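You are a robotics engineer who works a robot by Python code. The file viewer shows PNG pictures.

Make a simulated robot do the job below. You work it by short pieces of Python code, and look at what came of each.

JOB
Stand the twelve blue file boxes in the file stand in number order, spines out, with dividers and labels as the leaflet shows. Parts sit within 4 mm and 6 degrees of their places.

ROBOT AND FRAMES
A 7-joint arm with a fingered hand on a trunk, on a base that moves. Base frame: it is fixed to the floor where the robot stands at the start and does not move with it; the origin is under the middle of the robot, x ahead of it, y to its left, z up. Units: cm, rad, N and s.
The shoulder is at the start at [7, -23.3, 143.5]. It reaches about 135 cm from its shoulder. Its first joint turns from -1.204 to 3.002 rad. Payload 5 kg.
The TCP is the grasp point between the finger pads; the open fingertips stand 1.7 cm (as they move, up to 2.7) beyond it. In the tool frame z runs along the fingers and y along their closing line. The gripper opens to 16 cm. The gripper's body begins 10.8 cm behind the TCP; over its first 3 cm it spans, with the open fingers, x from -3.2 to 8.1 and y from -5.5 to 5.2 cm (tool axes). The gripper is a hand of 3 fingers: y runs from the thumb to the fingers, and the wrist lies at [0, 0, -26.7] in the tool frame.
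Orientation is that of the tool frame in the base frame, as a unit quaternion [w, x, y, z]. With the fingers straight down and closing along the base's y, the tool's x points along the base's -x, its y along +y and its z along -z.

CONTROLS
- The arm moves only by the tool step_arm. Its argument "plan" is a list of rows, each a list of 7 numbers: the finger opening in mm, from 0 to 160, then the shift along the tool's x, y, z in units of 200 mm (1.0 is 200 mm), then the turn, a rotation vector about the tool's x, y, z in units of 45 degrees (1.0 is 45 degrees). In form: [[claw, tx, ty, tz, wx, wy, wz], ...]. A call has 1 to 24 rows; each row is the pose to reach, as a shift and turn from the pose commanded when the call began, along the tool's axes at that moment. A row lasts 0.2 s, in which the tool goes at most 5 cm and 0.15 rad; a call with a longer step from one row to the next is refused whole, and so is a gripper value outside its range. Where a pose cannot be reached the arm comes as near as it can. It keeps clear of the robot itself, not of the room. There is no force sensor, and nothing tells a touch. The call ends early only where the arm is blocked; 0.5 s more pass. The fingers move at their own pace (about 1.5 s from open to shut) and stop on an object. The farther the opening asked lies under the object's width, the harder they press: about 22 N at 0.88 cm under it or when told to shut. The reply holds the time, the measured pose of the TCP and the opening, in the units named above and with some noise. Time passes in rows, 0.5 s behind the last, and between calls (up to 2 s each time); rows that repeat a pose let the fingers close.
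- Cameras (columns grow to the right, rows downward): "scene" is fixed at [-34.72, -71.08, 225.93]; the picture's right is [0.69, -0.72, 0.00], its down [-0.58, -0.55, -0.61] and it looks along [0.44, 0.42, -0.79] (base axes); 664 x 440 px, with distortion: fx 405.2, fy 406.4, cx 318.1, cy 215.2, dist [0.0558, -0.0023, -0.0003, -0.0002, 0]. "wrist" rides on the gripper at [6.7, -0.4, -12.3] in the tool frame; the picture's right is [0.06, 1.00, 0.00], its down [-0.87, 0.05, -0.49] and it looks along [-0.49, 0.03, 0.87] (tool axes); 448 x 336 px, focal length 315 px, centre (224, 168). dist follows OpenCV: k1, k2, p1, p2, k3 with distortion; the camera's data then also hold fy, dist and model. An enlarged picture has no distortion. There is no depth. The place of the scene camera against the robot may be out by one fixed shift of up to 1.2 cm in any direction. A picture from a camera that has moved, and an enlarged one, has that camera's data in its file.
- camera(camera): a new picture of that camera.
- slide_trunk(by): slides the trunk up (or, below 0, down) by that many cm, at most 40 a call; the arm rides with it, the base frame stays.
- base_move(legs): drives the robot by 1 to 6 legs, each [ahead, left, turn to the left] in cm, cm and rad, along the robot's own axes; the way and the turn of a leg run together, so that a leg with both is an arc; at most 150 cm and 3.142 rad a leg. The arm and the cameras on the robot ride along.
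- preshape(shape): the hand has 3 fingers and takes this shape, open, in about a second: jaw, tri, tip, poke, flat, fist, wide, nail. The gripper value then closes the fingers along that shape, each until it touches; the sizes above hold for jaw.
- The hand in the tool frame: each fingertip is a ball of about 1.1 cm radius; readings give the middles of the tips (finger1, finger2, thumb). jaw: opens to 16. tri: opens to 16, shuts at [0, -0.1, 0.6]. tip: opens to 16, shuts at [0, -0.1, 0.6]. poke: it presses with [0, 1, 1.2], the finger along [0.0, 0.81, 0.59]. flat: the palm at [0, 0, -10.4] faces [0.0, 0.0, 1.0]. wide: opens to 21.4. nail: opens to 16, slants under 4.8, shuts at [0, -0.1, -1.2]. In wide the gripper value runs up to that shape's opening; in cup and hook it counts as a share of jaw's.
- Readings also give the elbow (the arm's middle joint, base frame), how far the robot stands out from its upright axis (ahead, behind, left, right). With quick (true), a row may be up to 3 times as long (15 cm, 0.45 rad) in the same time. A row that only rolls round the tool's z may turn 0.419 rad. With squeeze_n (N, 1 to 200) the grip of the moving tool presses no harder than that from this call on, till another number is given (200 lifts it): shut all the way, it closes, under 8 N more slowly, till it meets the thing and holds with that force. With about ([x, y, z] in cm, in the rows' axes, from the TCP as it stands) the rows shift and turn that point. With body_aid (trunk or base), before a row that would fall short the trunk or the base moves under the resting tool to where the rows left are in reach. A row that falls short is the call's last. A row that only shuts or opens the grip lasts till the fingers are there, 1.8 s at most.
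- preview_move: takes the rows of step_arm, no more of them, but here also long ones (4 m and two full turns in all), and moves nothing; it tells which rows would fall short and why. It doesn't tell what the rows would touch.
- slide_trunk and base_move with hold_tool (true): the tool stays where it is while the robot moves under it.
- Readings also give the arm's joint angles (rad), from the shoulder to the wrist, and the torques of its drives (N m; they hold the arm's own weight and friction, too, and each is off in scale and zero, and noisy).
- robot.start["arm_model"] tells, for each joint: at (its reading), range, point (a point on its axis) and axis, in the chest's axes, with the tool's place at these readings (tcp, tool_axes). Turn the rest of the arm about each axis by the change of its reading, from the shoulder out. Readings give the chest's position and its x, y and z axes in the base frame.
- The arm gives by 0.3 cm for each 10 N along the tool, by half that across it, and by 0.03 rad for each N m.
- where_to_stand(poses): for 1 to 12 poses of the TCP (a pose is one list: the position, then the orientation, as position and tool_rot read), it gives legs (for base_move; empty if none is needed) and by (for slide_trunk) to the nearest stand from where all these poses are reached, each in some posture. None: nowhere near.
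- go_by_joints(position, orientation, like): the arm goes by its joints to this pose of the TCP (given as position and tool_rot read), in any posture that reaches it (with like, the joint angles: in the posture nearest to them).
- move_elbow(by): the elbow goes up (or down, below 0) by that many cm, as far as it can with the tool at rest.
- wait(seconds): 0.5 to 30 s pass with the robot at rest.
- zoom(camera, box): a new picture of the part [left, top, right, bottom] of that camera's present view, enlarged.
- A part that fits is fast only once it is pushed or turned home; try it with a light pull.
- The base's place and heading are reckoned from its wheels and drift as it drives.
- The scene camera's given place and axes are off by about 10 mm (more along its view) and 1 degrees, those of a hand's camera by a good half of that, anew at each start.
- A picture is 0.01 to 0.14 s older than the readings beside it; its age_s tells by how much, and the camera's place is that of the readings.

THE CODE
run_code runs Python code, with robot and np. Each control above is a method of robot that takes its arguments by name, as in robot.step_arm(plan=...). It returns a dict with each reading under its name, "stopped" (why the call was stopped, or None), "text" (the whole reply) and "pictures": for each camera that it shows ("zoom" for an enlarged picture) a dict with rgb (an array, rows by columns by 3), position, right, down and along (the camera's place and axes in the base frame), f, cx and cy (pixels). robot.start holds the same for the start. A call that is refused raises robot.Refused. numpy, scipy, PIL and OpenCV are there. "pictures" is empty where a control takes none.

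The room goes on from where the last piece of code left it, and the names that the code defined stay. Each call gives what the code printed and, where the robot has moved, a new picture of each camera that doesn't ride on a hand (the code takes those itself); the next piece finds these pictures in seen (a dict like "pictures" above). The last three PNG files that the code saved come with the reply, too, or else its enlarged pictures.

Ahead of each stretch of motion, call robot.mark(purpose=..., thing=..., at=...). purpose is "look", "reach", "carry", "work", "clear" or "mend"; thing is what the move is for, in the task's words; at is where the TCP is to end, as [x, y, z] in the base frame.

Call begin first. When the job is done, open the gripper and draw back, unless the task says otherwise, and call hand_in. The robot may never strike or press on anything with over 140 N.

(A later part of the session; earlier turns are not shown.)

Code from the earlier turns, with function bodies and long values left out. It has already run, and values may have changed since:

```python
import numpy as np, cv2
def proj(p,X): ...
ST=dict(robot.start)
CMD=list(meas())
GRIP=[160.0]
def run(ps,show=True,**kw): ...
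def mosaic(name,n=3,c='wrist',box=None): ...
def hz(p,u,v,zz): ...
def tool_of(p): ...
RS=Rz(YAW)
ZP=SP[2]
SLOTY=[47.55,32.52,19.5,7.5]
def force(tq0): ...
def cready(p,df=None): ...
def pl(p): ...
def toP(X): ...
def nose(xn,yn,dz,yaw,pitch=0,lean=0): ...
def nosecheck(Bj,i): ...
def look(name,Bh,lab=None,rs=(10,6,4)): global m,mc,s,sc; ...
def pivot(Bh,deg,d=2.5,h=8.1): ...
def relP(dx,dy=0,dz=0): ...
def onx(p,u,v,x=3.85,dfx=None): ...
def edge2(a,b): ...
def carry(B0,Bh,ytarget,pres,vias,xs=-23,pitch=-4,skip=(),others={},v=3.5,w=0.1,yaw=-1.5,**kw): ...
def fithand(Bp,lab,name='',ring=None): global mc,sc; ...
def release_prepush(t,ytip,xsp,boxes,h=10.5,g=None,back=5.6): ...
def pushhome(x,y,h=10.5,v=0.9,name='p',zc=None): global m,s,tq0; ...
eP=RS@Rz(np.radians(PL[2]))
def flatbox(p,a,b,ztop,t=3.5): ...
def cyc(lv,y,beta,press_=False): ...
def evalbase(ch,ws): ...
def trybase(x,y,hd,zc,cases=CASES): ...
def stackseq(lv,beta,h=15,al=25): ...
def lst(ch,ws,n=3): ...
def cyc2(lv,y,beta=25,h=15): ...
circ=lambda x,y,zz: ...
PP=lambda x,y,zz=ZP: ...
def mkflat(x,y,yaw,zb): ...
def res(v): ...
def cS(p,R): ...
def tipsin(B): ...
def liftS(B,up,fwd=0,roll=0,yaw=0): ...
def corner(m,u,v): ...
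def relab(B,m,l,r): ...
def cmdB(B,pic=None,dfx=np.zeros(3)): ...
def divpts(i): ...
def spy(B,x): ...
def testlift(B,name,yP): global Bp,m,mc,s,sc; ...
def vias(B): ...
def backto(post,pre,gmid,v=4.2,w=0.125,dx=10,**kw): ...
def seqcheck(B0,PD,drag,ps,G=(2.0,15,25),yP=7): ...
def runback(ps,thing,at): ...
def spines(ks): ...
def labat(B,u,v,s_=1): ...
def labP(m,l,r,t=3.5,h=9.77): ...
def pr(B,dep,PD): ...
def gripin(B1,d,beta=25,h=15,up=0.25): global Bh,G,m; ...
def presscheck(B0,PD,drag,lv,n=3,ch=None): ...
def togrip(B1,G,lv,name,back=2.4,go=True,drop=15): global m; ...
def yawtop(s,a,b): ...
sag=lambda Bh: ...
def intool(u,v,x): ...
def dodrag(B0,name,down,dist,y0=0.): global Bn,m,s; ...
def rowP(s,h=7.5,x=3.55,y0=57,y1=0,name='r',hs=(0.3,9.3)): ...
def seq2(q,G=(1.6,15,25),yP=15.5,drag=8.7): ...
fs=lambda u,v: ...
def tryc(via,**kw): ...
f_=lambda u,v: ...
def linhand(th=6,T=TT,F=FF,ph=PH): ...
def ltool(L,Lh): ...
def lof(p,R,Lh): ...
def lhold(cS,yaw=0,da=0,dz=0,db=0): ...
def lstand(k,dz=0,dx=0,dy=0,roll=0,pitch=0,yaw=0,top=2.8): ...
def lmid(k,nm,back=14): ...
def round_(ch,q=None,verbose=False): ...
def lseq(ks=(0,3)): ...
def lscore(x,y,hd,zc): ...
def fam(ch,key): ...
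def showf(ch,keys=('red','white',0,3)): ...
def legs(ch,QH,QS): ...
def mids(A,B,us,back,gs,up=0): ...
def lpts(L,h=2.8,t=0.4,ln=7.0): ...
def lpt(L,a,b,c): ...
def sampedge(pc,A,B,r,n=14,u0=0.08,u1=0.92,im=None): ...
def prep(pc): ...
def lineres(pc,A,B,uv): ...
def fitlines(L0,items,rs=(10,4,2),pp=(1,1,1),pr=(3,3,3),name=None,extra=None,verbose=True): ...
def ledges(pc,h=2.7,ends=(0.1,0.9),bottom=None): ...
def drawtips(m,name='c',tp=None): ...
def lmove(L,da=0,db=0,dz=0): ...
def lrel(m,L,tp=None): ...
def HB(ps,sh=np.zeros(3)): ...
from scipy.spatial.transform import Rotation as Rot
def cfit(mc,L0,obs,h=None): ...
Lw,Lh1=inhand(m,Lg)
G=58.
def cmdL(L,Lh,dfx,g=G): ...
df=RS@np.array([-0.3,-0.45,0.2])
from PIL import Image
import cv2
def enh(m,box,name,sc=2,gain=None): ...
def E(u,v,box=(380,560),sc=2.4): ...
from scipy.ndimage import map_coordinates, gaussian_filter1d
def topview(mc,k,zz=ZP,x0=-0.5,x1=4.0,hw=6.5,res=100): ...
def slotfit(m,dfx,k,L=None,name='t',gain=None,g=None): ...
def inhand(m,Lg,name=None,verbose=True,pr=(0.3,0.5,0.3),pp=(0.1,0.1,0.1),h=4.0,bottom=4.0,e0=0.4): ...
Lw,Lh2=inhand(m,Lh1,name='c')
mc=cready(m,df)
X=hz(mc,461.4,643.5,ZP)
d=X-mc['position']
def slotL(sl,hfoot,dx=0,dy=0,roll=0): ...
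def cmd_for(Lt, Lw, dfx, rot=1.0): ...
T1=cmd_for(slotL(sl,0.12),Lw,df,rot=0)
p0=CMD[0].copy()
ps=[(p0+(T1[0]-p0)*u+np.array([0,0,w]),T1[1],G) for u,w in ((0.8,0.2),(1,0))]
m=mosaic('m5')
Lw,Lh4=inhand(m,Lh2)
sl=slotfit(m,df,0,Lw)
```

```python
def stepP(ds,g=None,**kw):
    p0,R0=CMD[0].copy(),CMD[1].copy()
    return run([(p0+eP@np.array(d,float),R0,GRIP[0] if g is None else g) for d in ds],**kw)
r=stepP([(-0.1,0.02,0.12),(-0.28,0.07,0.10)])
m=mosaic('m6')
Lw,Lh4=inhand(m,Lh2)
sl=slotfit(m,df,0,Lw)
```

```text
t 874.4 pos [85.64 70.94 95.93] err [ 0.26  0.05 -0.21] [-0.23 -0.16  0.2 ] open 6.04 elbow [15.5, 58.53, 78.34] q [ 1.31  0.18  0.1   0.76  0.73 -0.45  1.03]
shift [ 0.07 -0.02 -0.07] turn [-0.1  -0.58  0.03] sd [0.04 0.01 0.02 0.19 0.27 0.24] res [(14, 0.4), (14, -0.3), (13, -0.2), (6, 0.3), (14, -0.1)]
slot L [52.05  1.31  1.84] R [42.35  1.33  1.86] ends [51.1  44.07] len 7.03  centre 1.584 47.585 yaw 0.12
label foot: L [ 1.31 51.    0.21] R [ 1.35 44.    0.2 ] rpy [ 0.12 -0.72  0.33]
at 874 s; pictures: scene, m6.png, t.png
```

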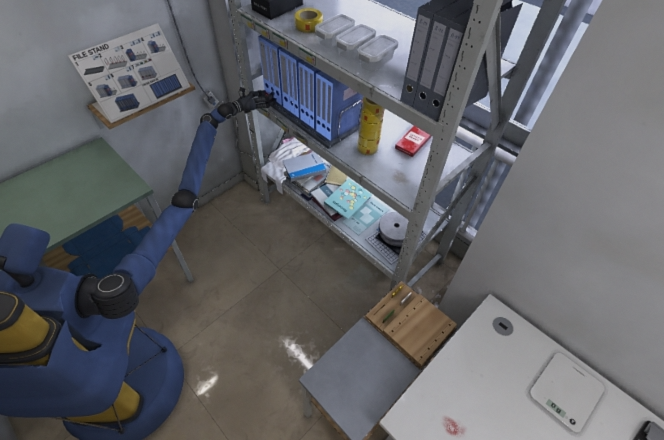

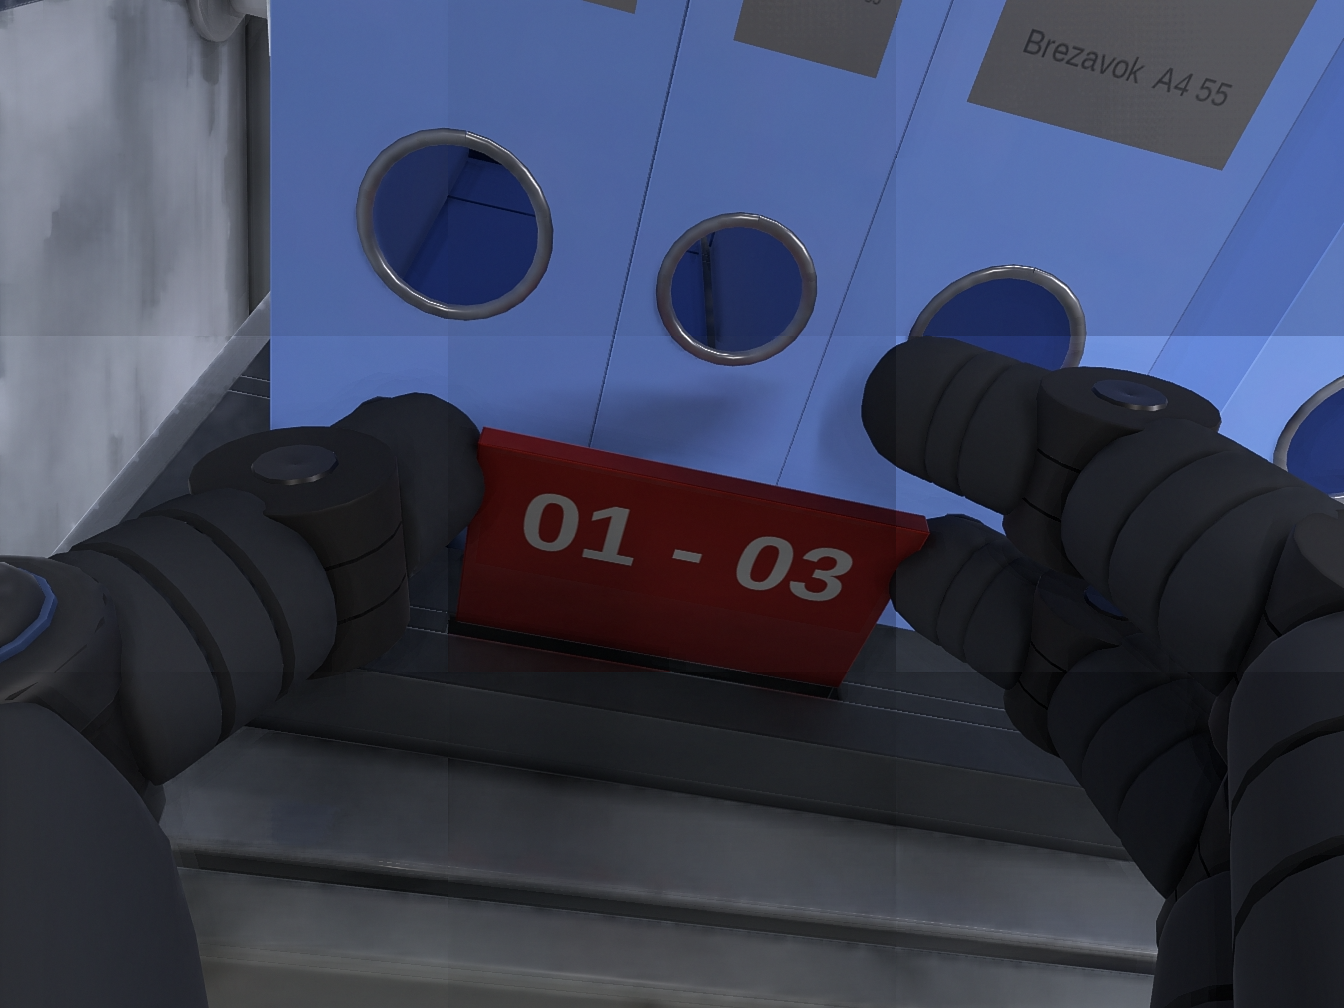

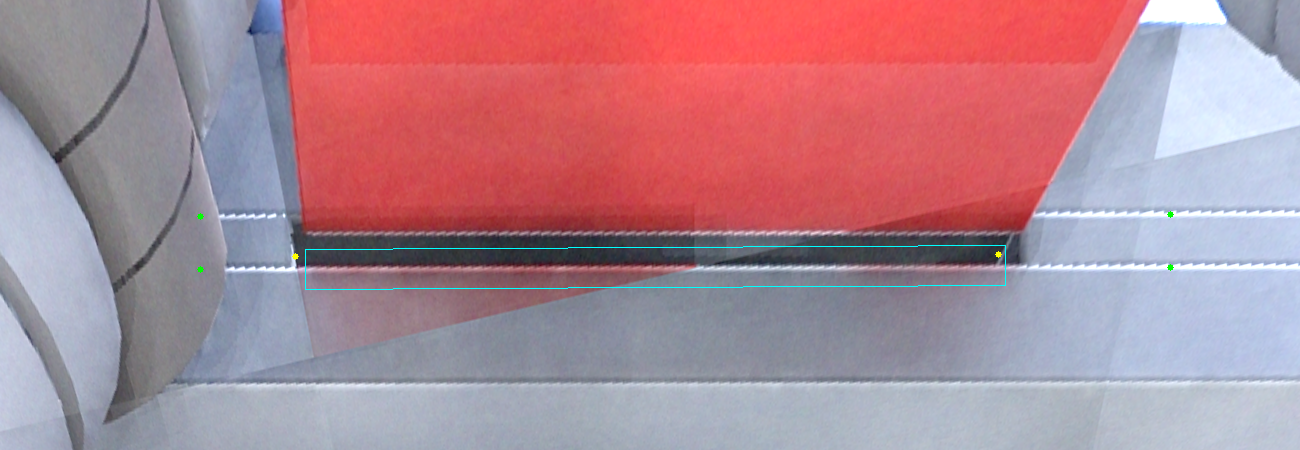

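```python
mc=prep(cready(m))
obs=[((-0.2,3.5,0),(478,445)),((0.2,3.5,0),(482,428)),((-0.2,-3.5,0),(929,534)),((0.2,-3.5,0),(925,516)),((-0.2,3.5,1),(458,620)),((-0.2,-3.5,1),(843,685))]
pT,RT=tool_of(m)
L1,_,rs=cfit(mc,lof(pT,RT,Lh2),obs,h=4.0); print(rs)
Lg=(RT.T@(L1[0]-pT),RT.T@L1[1])
Lw,Lh4=inhand(m,Lg,pr=(0.4,5,0.4),pp=(.3,.3,.3))
print(Lh4[0],np.degrees(Rot.from_matrix(Lh2[1].T@Lh4[1]).as_rotvec()))
sl=slotfit(m,df,0,Lw)
r=stepP([(0,0.0,0.3),(0,0,0.6)])
m=mosaic('m7')
Lw,Lh5=inhand(m,Lh4,pr=(0.4,5,0.4),pp=(.3,.3,.3),name='c')
print(Lh5[0],np.degrees(Rot.from_matrix(Lh2[1].T@Lh5[1]).as_rotvec()))
sl=slotfit(m,df,0,Lw)
```

```text
[-0.67  0.21  0.46  0.43  0.41 -0.61  0.28 -0.21  0.4  -0.51 -0.94  0.71  0.  ]
shift [ 0.15  0.03 -0.09] turn [ 0.24  2.26 -0.03] sd [0.04 0.02 0.03 0.27 0.32 0.29] res [(14, -0.7), (14, 0.5), (13, 0.1), (11, -0.1), (14, -0.0)]
[0.04 0.34 0.48] [-0.92 -5.43 -0.97]
slot L [52.05  1.31  1.84] R [42.35  1.33  1.86] ends [51.1  44.07] len 7.03  centre 1.584 47.585 yaw 0.12
label foot: L [ 1.6  50.99  0.25] R [ 1.51 43.99  0.33] rpy [-0.69 -5.57 -0.68]
t 875.3 pos [85.51 71.03 96.54] err [ 0.13  0.14 -0.2 ] [-0.14 -0.01  0.1 ] open 6.07 elbow [15.82, 58.74, 79.48] q [ 1.32  0.17  0.1   0.76  0.73 -0.45  1.02]
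shift [ 0.08 -0.01 -0.05] turn [ 0.31  6.76 -0.14] sd [0.05 0.01 0.03 0.24 0.79 0.33] res [(14, -0.4), (14, 0.2), (14, 0.0), (6, -0.0), (1, -0.2)]
[0.   0.35 0.57] [-0.55  1.32 -1.15]
slot L [52.05  1.19  1.71] R [42.35  1.25  1.78] ends [51.16 44.17] len 6.99  centre 1.479 47.665 yaw 0.38
label foot: L [ 1.13 51.13  0.74] R [ 1.04 44.13  0.78] rpy [-0.37  1.19 -0.74]
at 875 s; pictures: scene, m7.png, c.png, t.png
```

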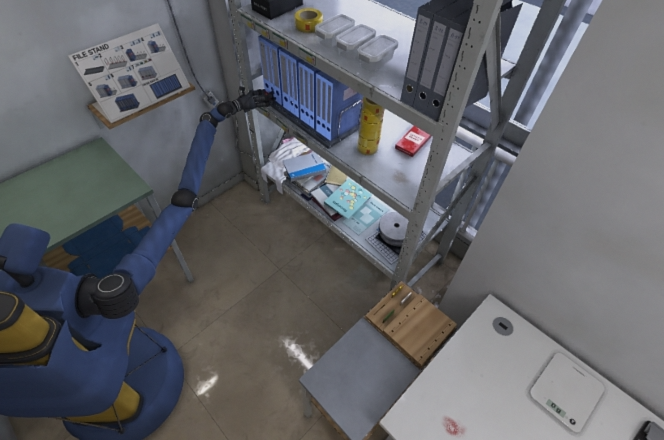

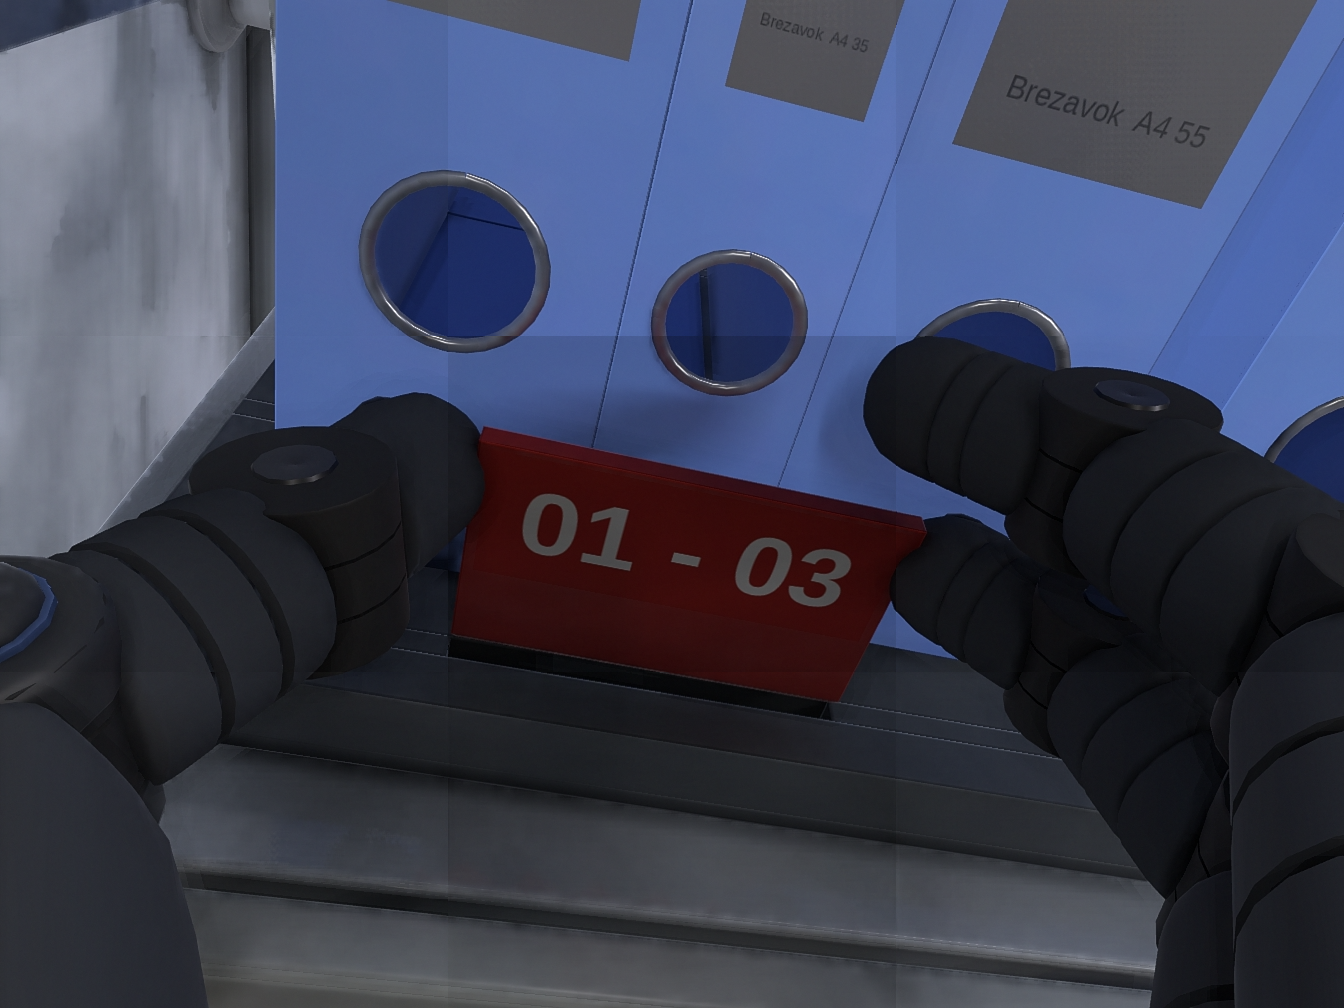

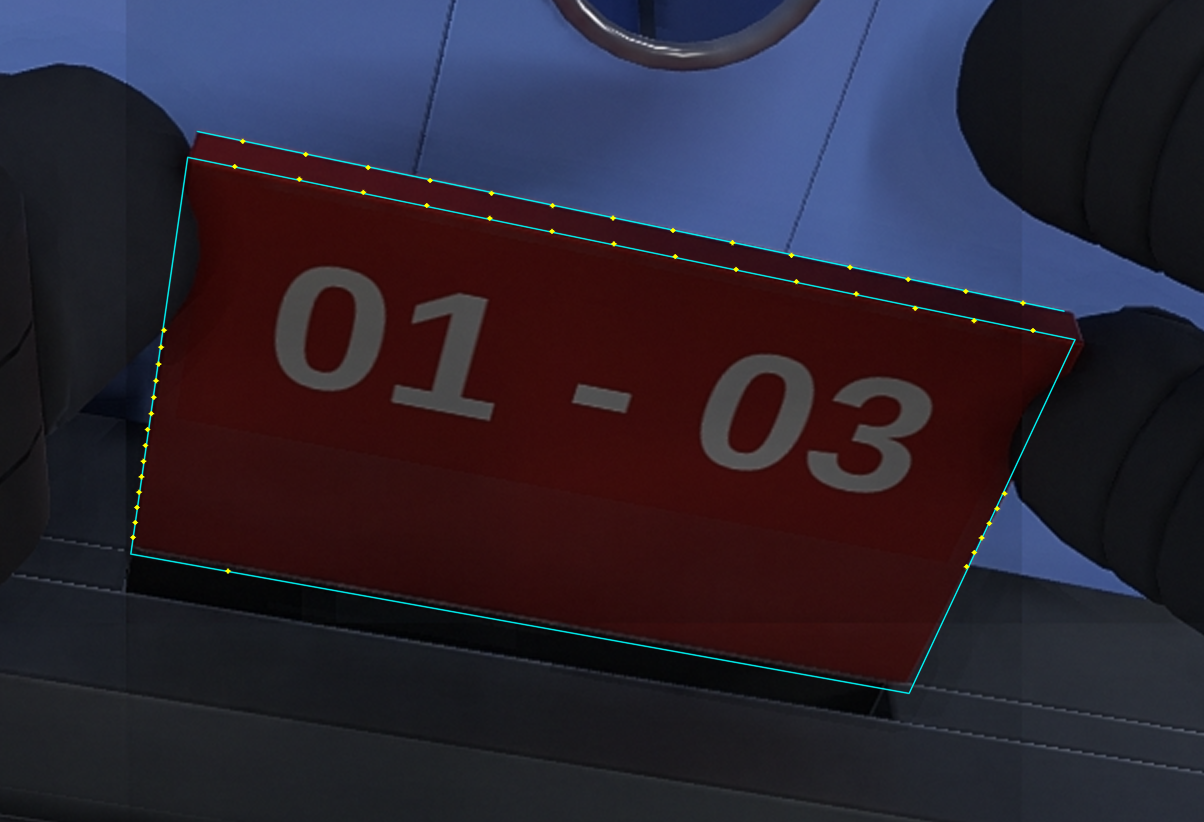

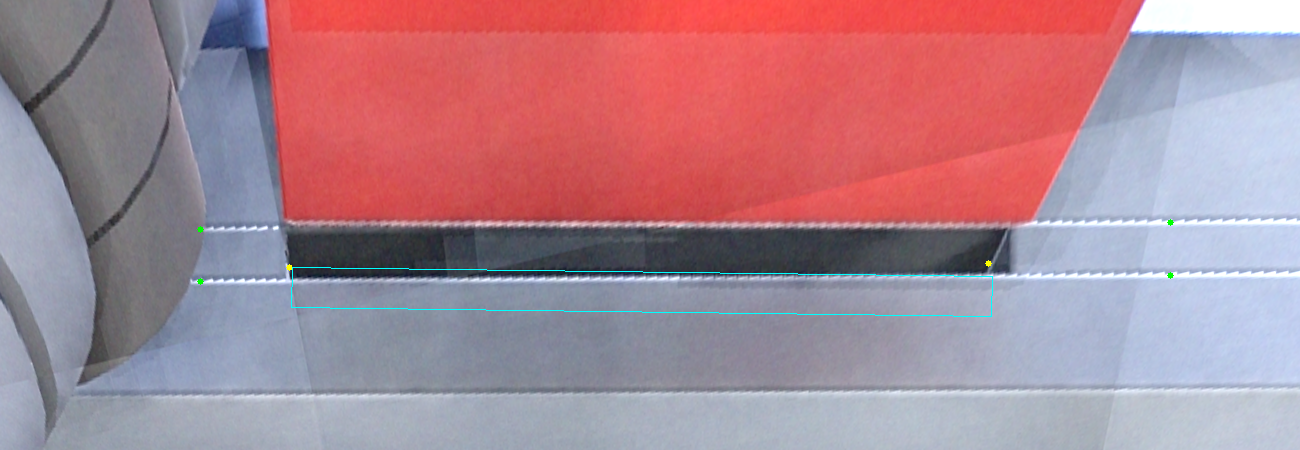

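```python
from scipy.signal import find_peaks
SLEN=7.08
def slotscan(mc,k):
    im,xs,ys=topview(mc,k); gr=im.mean(-1); yc=SLOTY[k]
    rid=-gaussian_filter1d(gr,2.0,axis=0,order=2); out={}
    for nm,(ya,yb) in {'L':(yc+3.85,yc+4.35),'R':(yc-5.6,yc-4.3)}.items():
        pr=rid[:,(ys>ya)&(ys<yb)].mean(1); best=None
        for i in np.where((xs>0.9)&(xs<2.5))[0]:
            for w in range(47,56):
                sc=pr[i]+pr[i+w]
                if best is None or sc>best[0]: best=(sc,i,w)
        _,i,w=best; out[nm]=((ya+yb)/2,xs[i+w],xs[i])
    xf=lambda y: np.interp(y,[out['R'][0],out['L'][0]],[out['R'][1],out['L'][1]])
    ends=[]
    for sgn in (1,-1):
        ye=yc+sgn*3.55; band=(xs>xf(ye)+0.06)&(xs<xf(ye)+0.2)
        pr=np.log(gr[band].mean(0)+2); d=-sgn*gaussian_filter1d(pr,1.5,order=1)
        ii=np.where(abs(ys-ye)<0.6)[0]; pk,_=find_peaks(d[ii],height=0.35*d[ii].max())
        if not len(pk): pk=[np.argmax(d[ii])]
        ends.append(ys[ii[pk[0] if sgn>0 else pk[-1]]])
    return im,xs,ys,out,ends,xf
def slotfit(m,dfx,k,L=None,name='t',scale=True):
    dfx=dfx.copy()
    for it in range(2 if scale else 1):
        mc=cready(m,dfx); im,xs,ys,out,ends,xf=slotscan(mc,k); ln=ends[0]-ends[1]
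        if it==0 and scale:
            o=np.array(PP(1.5,np.mean(ends),ZP)); dd=(o-mc['position'])*(1-SLEN/ln); dfx=dfx+dd; print('len0 %.2f dz %.2f'%(ln,dd[2]),end='  ')
    xl,xr=(out['L'][1]+out['L'][2])/2,(out['R'][1]+out['R'][2])/2
    yaw=-np.degrees(np.arctan2(xl-xr,out['L'][0]-out['R'][0])); ym=np.mean(ends)
    xm=np.interp(ym,[out['R'][0],out['L'][0]],[xr,xl])
    print('slot L',np.round(out['L'],2),'R',np.round(out['R'],2),'len %.2f  centre %.3f %.3f yaw %.2f'%(ln,xm,ym,yaw))
    o=(np.clip(im/(np.percentile(im[xs<1.2],95)*1.3),0,1)**0.7*255).astype(np.uint8).copy()
    px=lambda x,y:(int(round((ys[0]-y)*100)),int(round((xs[0]-x)*100)))
    for nm in out:
        for x in out[nm][1:]: cv2.circle(o,px(x,out[nm][0]),3,(0,255,0),-1)
    for y in ends: cv2.circle(o,px(xf(y)+0.13,y),2,(255,255,0),-1)
    sl=(xm,ym,yaw,dfx)
    if L is not None:
        c=[toP(lpt(L,a,b,-4)+dfx) for a,b in ((-.2,3.5),(.2,3.5),(.2,-3.5),(-.2,-3.5))]
        cv2.polylines(o,[np.array([px(q[0],q[1]) for q in c],np.int32)],True,(0,255,255),1)
        cp=toP(mc['position'])
        for q in (c[0],c[3]):
            t=(ZP-cp[2])/(q[2]-cp[2]); w=cp+t*(q-cp); cv2.drawMarker(o,px(w[0],w[1]),(0,0,255),cv2.MARKER_CROSS,14,1)
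        S0=slotL(sl,0); f=lambda b:(S0[1].T@(lpt(L,0,b,-4)+dfx-lpt(S0,0,b,-4))).round(3)
        print('foot-slot: L',f(3.5),'R',f(-3.5),'rpy',np.degrees(Rot.from_matrix(S0[1].T@L[1]).as_rotvec()).round(2))
    Image.fromarray(o).save(name+'.png')
    return sl
Lw,Lh5=inhand(m,Lh1,name='c')
print(Lh5[0],np.degrees(Rot.from_matrix(Lh1[1].T@Lh5[1]).as_rotvec()))
sl=slotfit(m,df,0,Lw); print(RS.T@sl[3])
```

```text
shift [ 0.03 -0.01  0.01] turn [ 0.13  0.17 -0.07] sd [0.03 0.01 0.02 0.19 0.28 0.24] res [(13, -1.0), (14, 0.2), (14, -0.1), (14, 0.2), (14, 0.1)]
[0.02 0.38 0.5 ] [ 0.13  0.17 -0.07]
len0 7.21 dz -0.22  slot L [51.65  1.2   1.71] R [42.6   1.26  1.77] len 7.08  centre 1.482 47.560 yaw 0.38
foot-slot: L [-0.14  0.04  0.59] R [-0.15  0.04  0.55] rpy [ 0.28 -0.1  -0.13]
[-0.07 -0.5  -0.02]
at 875 s; pictures: c.png, t.png
```

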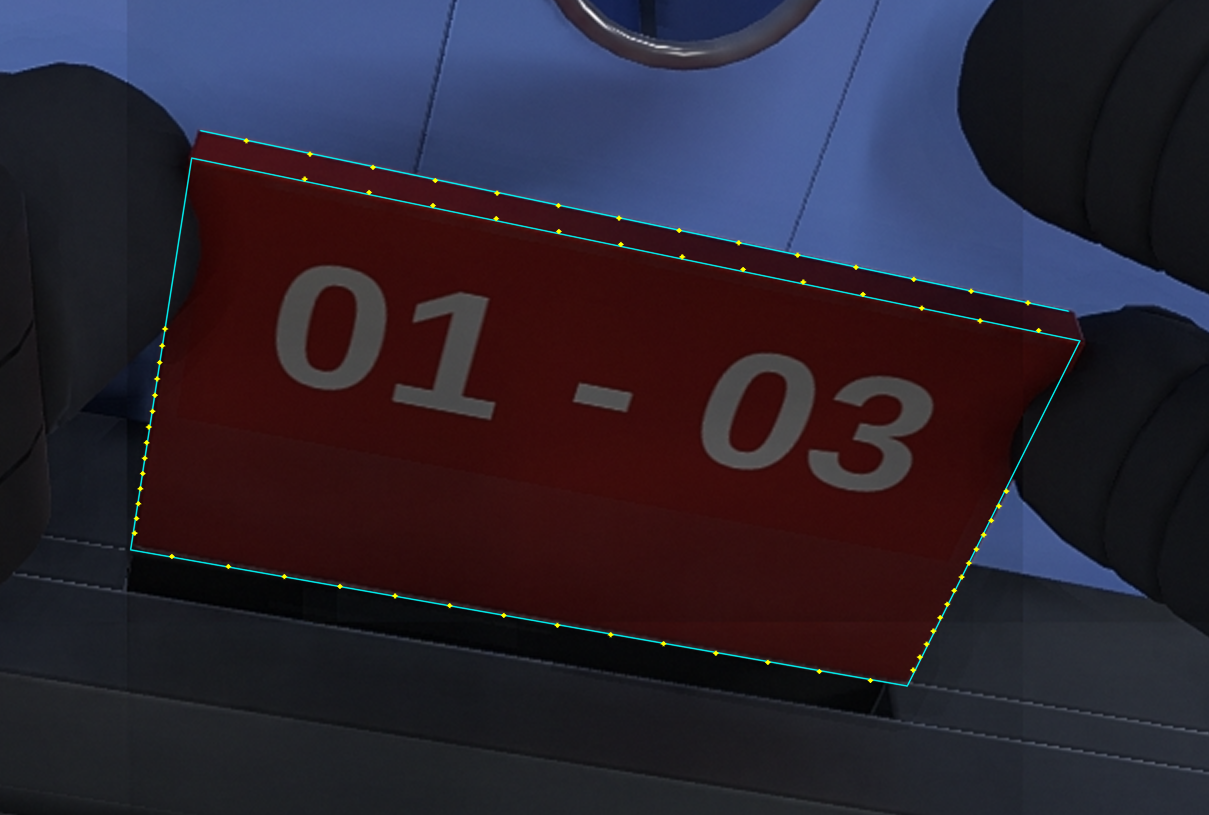

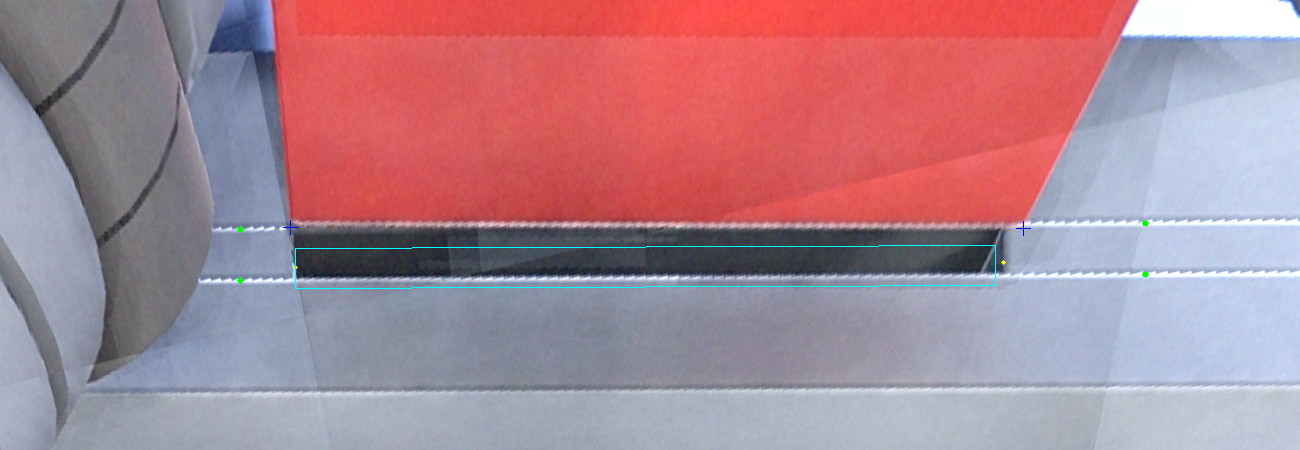

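```python
def cmd_for(Lt,Lw,dfx,rot=1.0,b=0):
    dR=Rot.from_rotvec(rot*Rot.from_matrix(Lt[1]@Lw[1].T).as_rotvec()).as_matrix()
    fw=lpt(Lw,0,b,-4); ft=lpt(Lt,0,b,-4)-dfx
    return (ft+dR@(CMD[0]-fw),dR@CMD[1],GRIP[0])
def glide(T,us=(0.6,1),**kw):
    p0,R0=CMD[0].copy(),CMD[1].copy(); rv=Rot.from_matrix(T[1]@R0.T).as_rotvec()
    return run([(p0+(T[0]-p0)*u,Rot.from_rotvec(rv*u).as_matrix()@R0,T[2]) for u in us],**kw)
def look(name,k,Lh,**kw):
    global m,Lw,sl,Lhn
    m=mosaic(name); Lw,Lhn=inhand(m,Lh,**kw)
    print('in hand',(Lh[1].T@(Lhn[0]-Lh[0])).round(2),np.degrees(Rot.from_matrix(Lh[1].T@Lhn[1]).as_rotvec()).round(2))
    sl=slotfit(m,df,k,Lw)
T1=cmd_for(slotL(sl,0.18+0.2,dx=-0.02,dy=-0.18,roll=-3),Lw,sl[3])
print(eP.T@(T1[0]-CMD[0]))
r=glide(T1)
look('m8',0,Lh1)
```

```text
[ 0.13  0.02 -0.21]
t 876.2 pos [85.72 70.8  96.42] err [ 0.21 -0.09 -0.11] [-0.13  0.16 -0.08] open 6.07 elbow [16.02, 58.53, 79.23] q [ 1.32  0.18  0.08  0.75  0.74 -0.46  0.99]
shift [ 0.03 -0.01  0.01] turn [ 0.11  0.08 -0.06] sd [0.03 0.01 0.02 0.19 0.29 0.24] res [(13, -1.0), (14, 0.2), (14, -0.0), (14, 0.1), (13, 0.2)]
in hand [ 0.03 -0.01  0.01] [ 0.11  0.08 -0.06]
len0 7.25 dz -0.29  slot L [51.65  1.23  1.74] R [42.6   1.27  1.78] len 7.09  centre 1.503 47.625 yaw 0.25
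foot-slot: L [ 0.04 -0.27  0.25] R [ 0.02 -0.26  0.62] rpy [-3.    0.12 -0.12]
at 876 s; pictures: scene, m8.png, t.png
```

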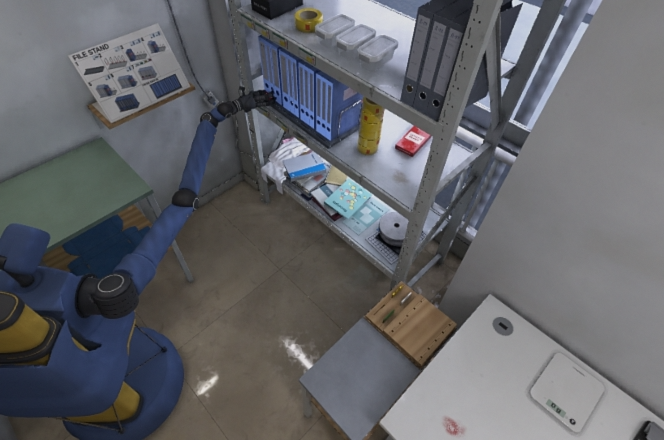

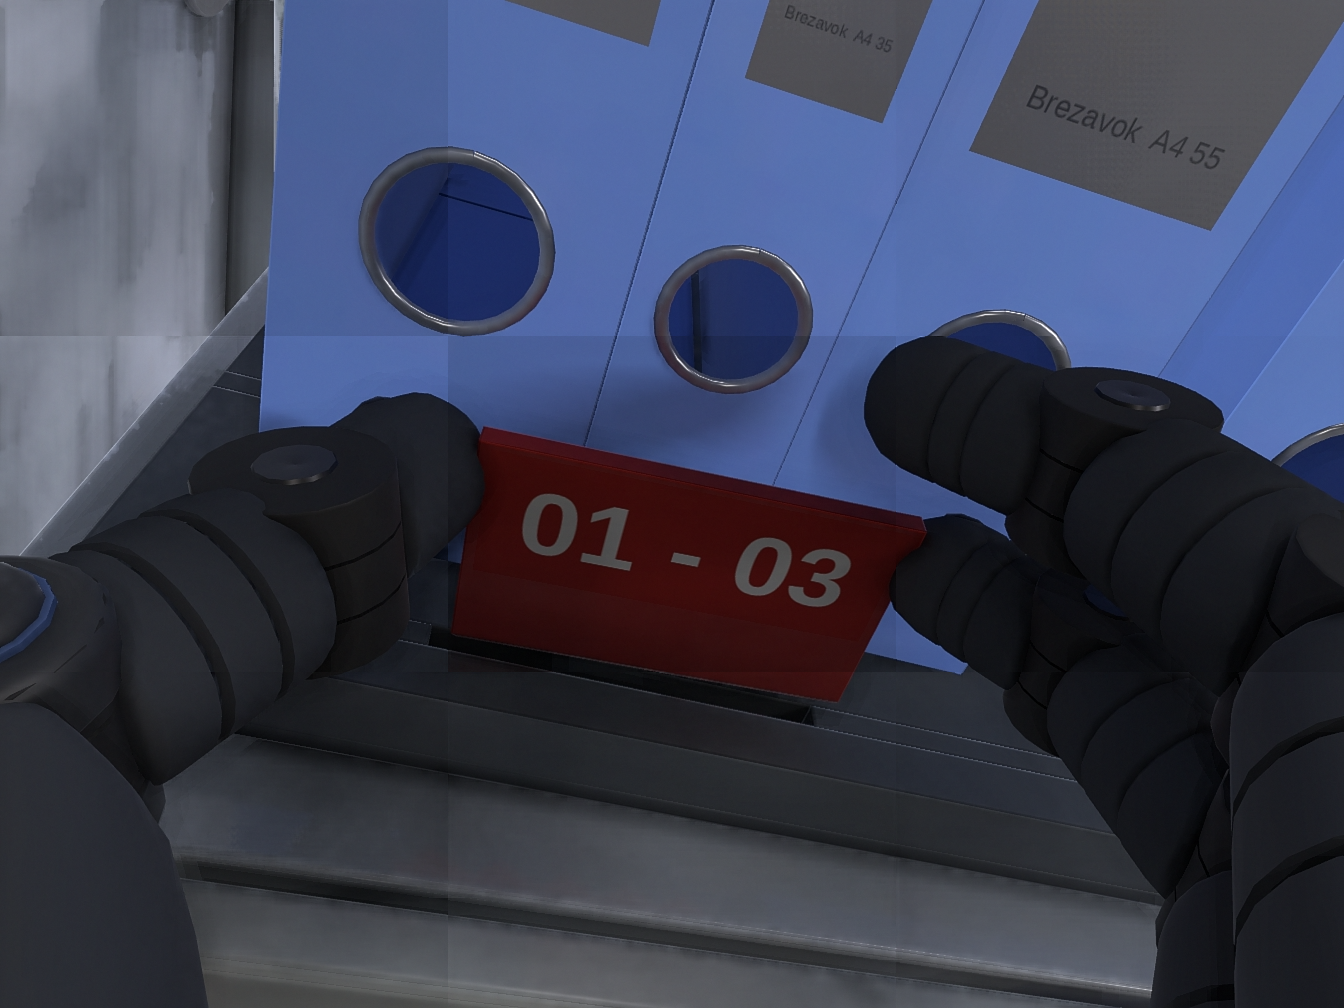

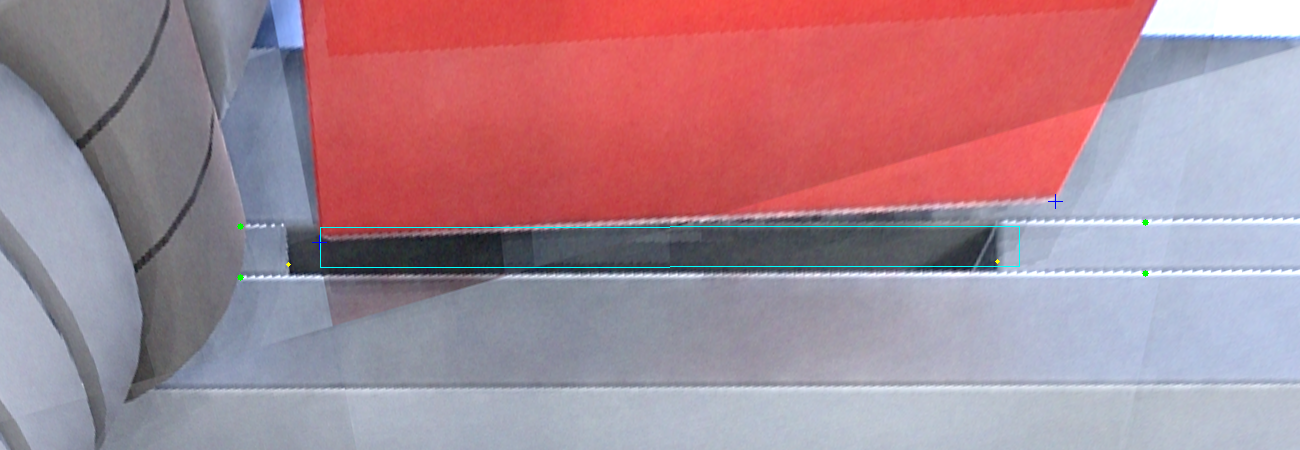

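```python
r=stepP([(-0.05,0.06,-0.25),(-0.05,0.12,-0.5)])
look('m9',0,Lh1,bottom=None,h=3.5)
```

```text
t 877.1 pos [85.58 71.03 95.83] err [ 0.1   0.01 -0.2 ] [-0.2   0.17  0.  ] open 6.07 elbow [15.98, 58.54, 78.98] q [ 1.32  0.18  0.08  0.75  0.74 -0.45  0.99]
shift [ 0.05 -0.01 -0.01] turn [ 0.11 -0.02 -0.04] sd [0.03 0.01 0.02 0.2  0.47 0.26] res [(14, -0.5), (14, 0.3), (13, -0.0), (13, 0.1)]
in hand [ 0.05 -0.01 -0.01] [ 0.11 -0.02 -0.04]
len0 7.42 dz -0.54  slot L [51.65  1.51  2.02] R [42.6   1.55  2.06] len 7.08  centre 1.784 47.450 yaw 0.25
foot-slot: L [ 0.01 -0.05 -0.41] R [-0.01 -0.04 -0.05] rpy [-2.97 -0.02 -0.12]
at 877 s; pictures: scene, m9.png, t.png
```

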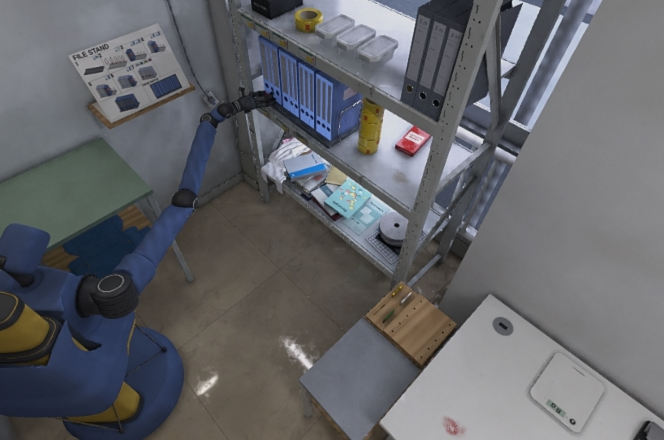

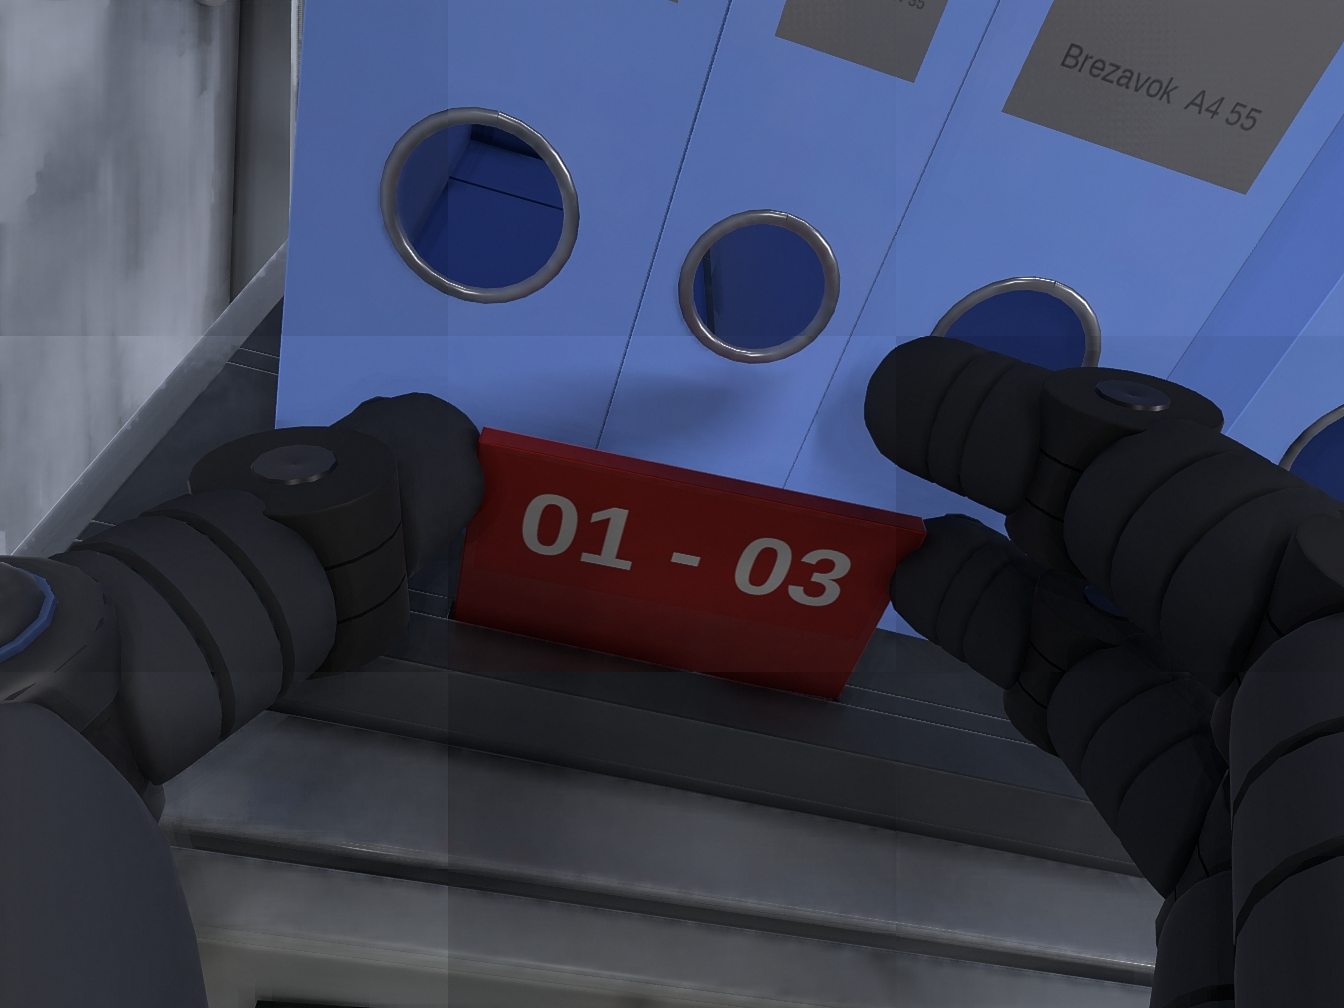

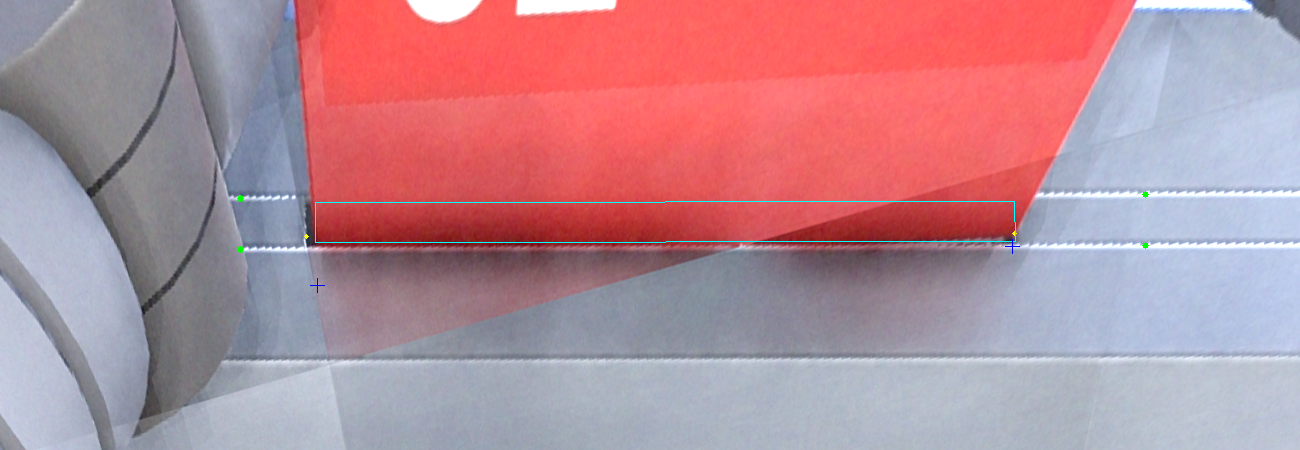

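```python
tq0=np.array(ST['joint torques'])
ps=[cmd_for(slotL(sl,h,dx=0.0,dy=dy,roll=rl),Lw,sl[3]) for h,dy,rl in ((-0.27,0.02,-2.0),(-0.5,0.02,-0.7),(-0.85,0.0,0),(-1.2,0,0))]
for p in ps: print(eP.T@(p[0]-CMD[0]))
r=run(ps)
print('force',force(tq0))
def look2(name,k,Lh,h=2.7):
    global m,Lw,Lhn
    m=mosaic(name); Lw,Lhn=inhand(m,Lh,bottom=None,h=h,pr=(1,1,0.5),pp=(.2,.2,.2),e0=0.55)
    print('in hand',(Lh[1].T@(Lhn[0]-Lh[0])).round(2),np.degrees(Rot.from_matrix(Lh[1].T@Lhn[1]).as_rotvec()).round(2))
    return slotfit(m,df-np.array([0,0,0.29])+0.29*eP[:,0],k,Lw,scale=False)
s2=look2('m10',0,Lh1)
```

```text
[ 0.    0.   -0.03]
[ 0.   -0.09 -0.25]
[ 0.   -0.16 -0.6 ]
[ 0.   -0.16 -0.95]
t 878.2 pos [85.76 70.87 94.91] err [ 0.3   0.01 -0.17] [-0.15  0.28 -0.17] open 6.07 elbow [15.58, 58.71, 78.6] q [ 1.31  0.17  0.11  0.76  0.73 -0.44  1.02]
force [ 1.84  0.5  -0.47]
shift [ 0.02 -0.01  0.02] turn [ 0.18  0.32 -0.01] sd [0.04 0.02 0.03 0.34 0.87 0.46] res [(13, -0.9), (14, 0.3), (13, 0.1), (14, 0.0)]
in hand [ 0.02 -0.01  0.02] [ 0.18  0.32 -0.01]
slot L [51.65  1.21  1.72] R [42.6   1.27  1.78] len 7.10  centre 1.492 47.560 yaw 0.38
foot-slot: L [ 0.11  0.05 -1.23] R [ 0.1   0.05 -1.22] rpy [-0.08  0.53 -0.11]
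at 878 s; pictures: scene, m10.png, t.png
```

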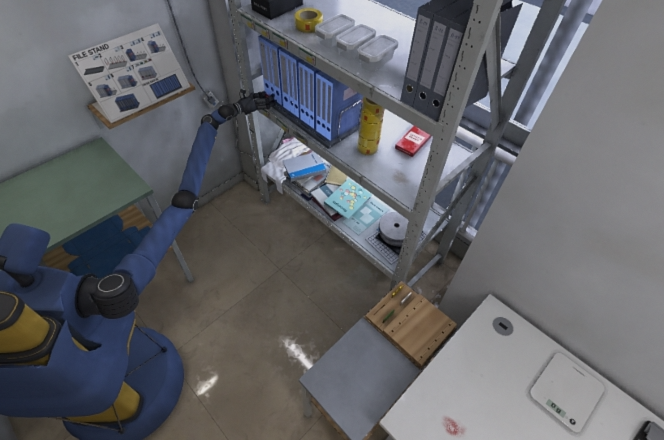

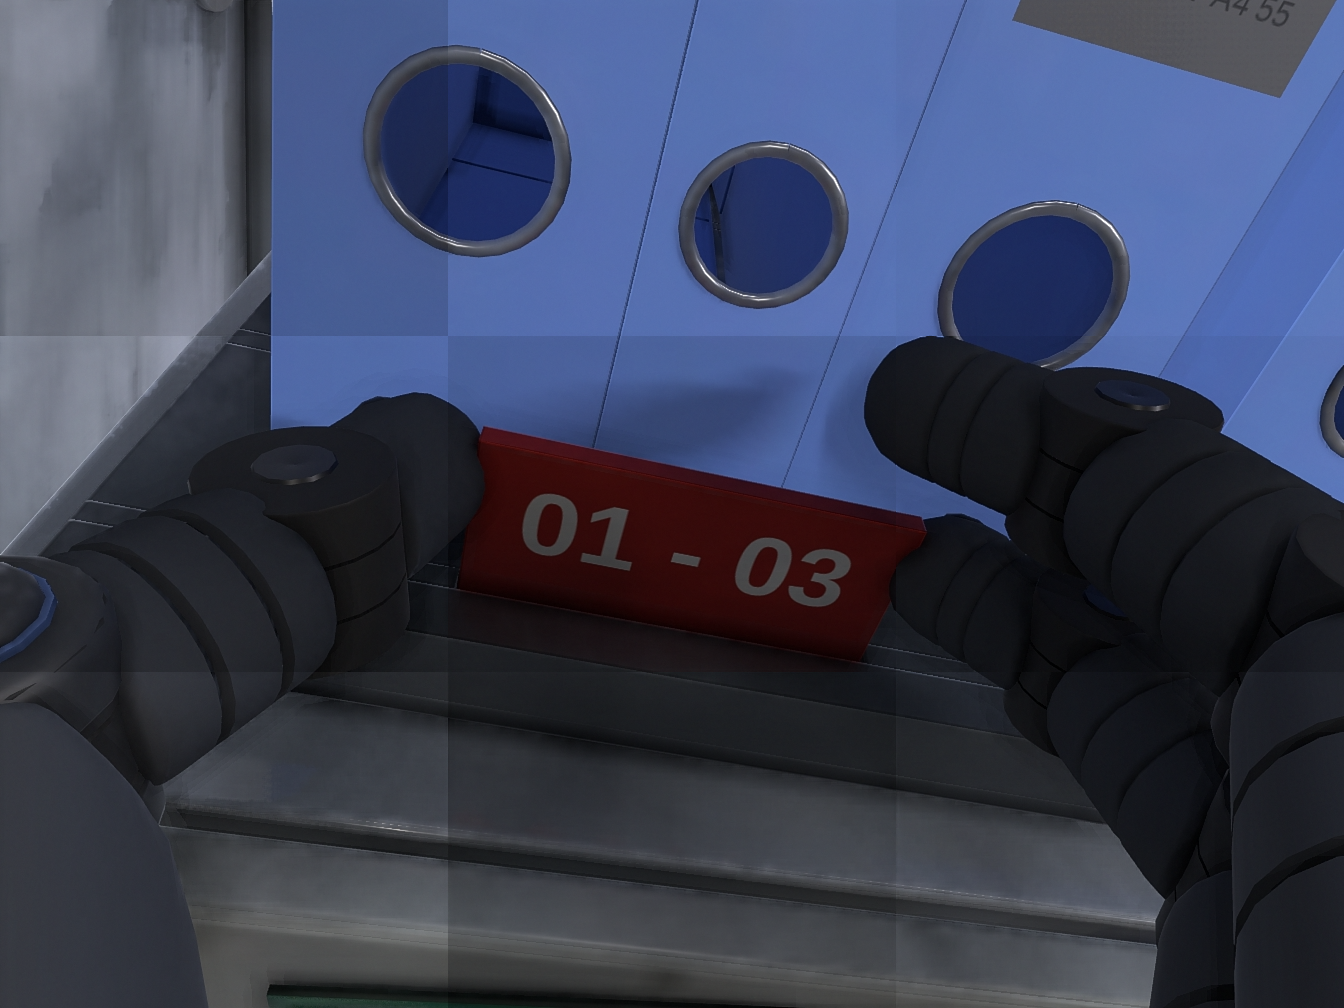

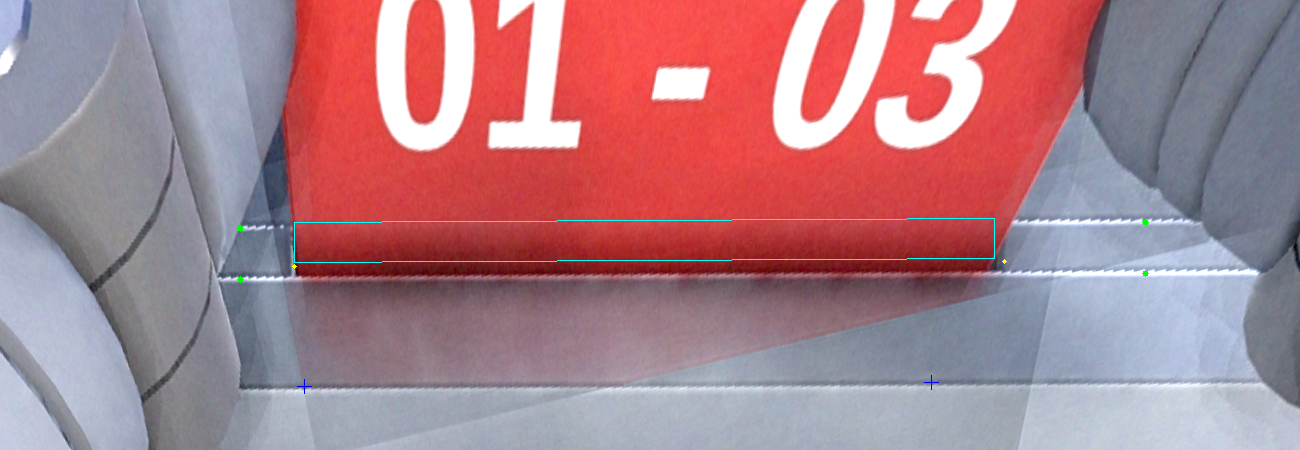

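```python
r=stepP([(-0.02,0,-0.15),(-0.03,0,-0.3)])
print('force',force(tq0))
s2=look2('m11',0,Lh1,h=2.6)
```

```text
t 878.8 pos [85.66 70.92 94.63] err [ 0.23  0.06 -0.15] [-0.15  0.28 -0.17] open 6.07 elbow [16.07, 58.83, 77.86] q [ 1.3   0.18  0.08  0.76  0.73 -0.46  1.04]
force [ 5.57  0.41 -0.74]
shift [ 0.05 -0.   -0.02] turn [ 0.18 -0.06  0.04] sd [0.04 0.02 0.03 0.33 0.83 0.47] res [(14, -0.2), (14, 0.1), (10, 0.1), (14, -0.0)]
in hand [ 0.05 -0.   -0.02] [ 0.18 -0.06  0.04]
slot L [51.65  1.12  1.64] R [42.6   1.17  1.69] len 7.15  centre 1.402 47.625 yaw 0.32
foot-slot: L [-0.03  0.04 -1.3 ] R [-0.04  0.04 -1.29] rpy [-0.02  0.09 -0.09]
at 879 s; pictures: scene, m11.png, t.png
```

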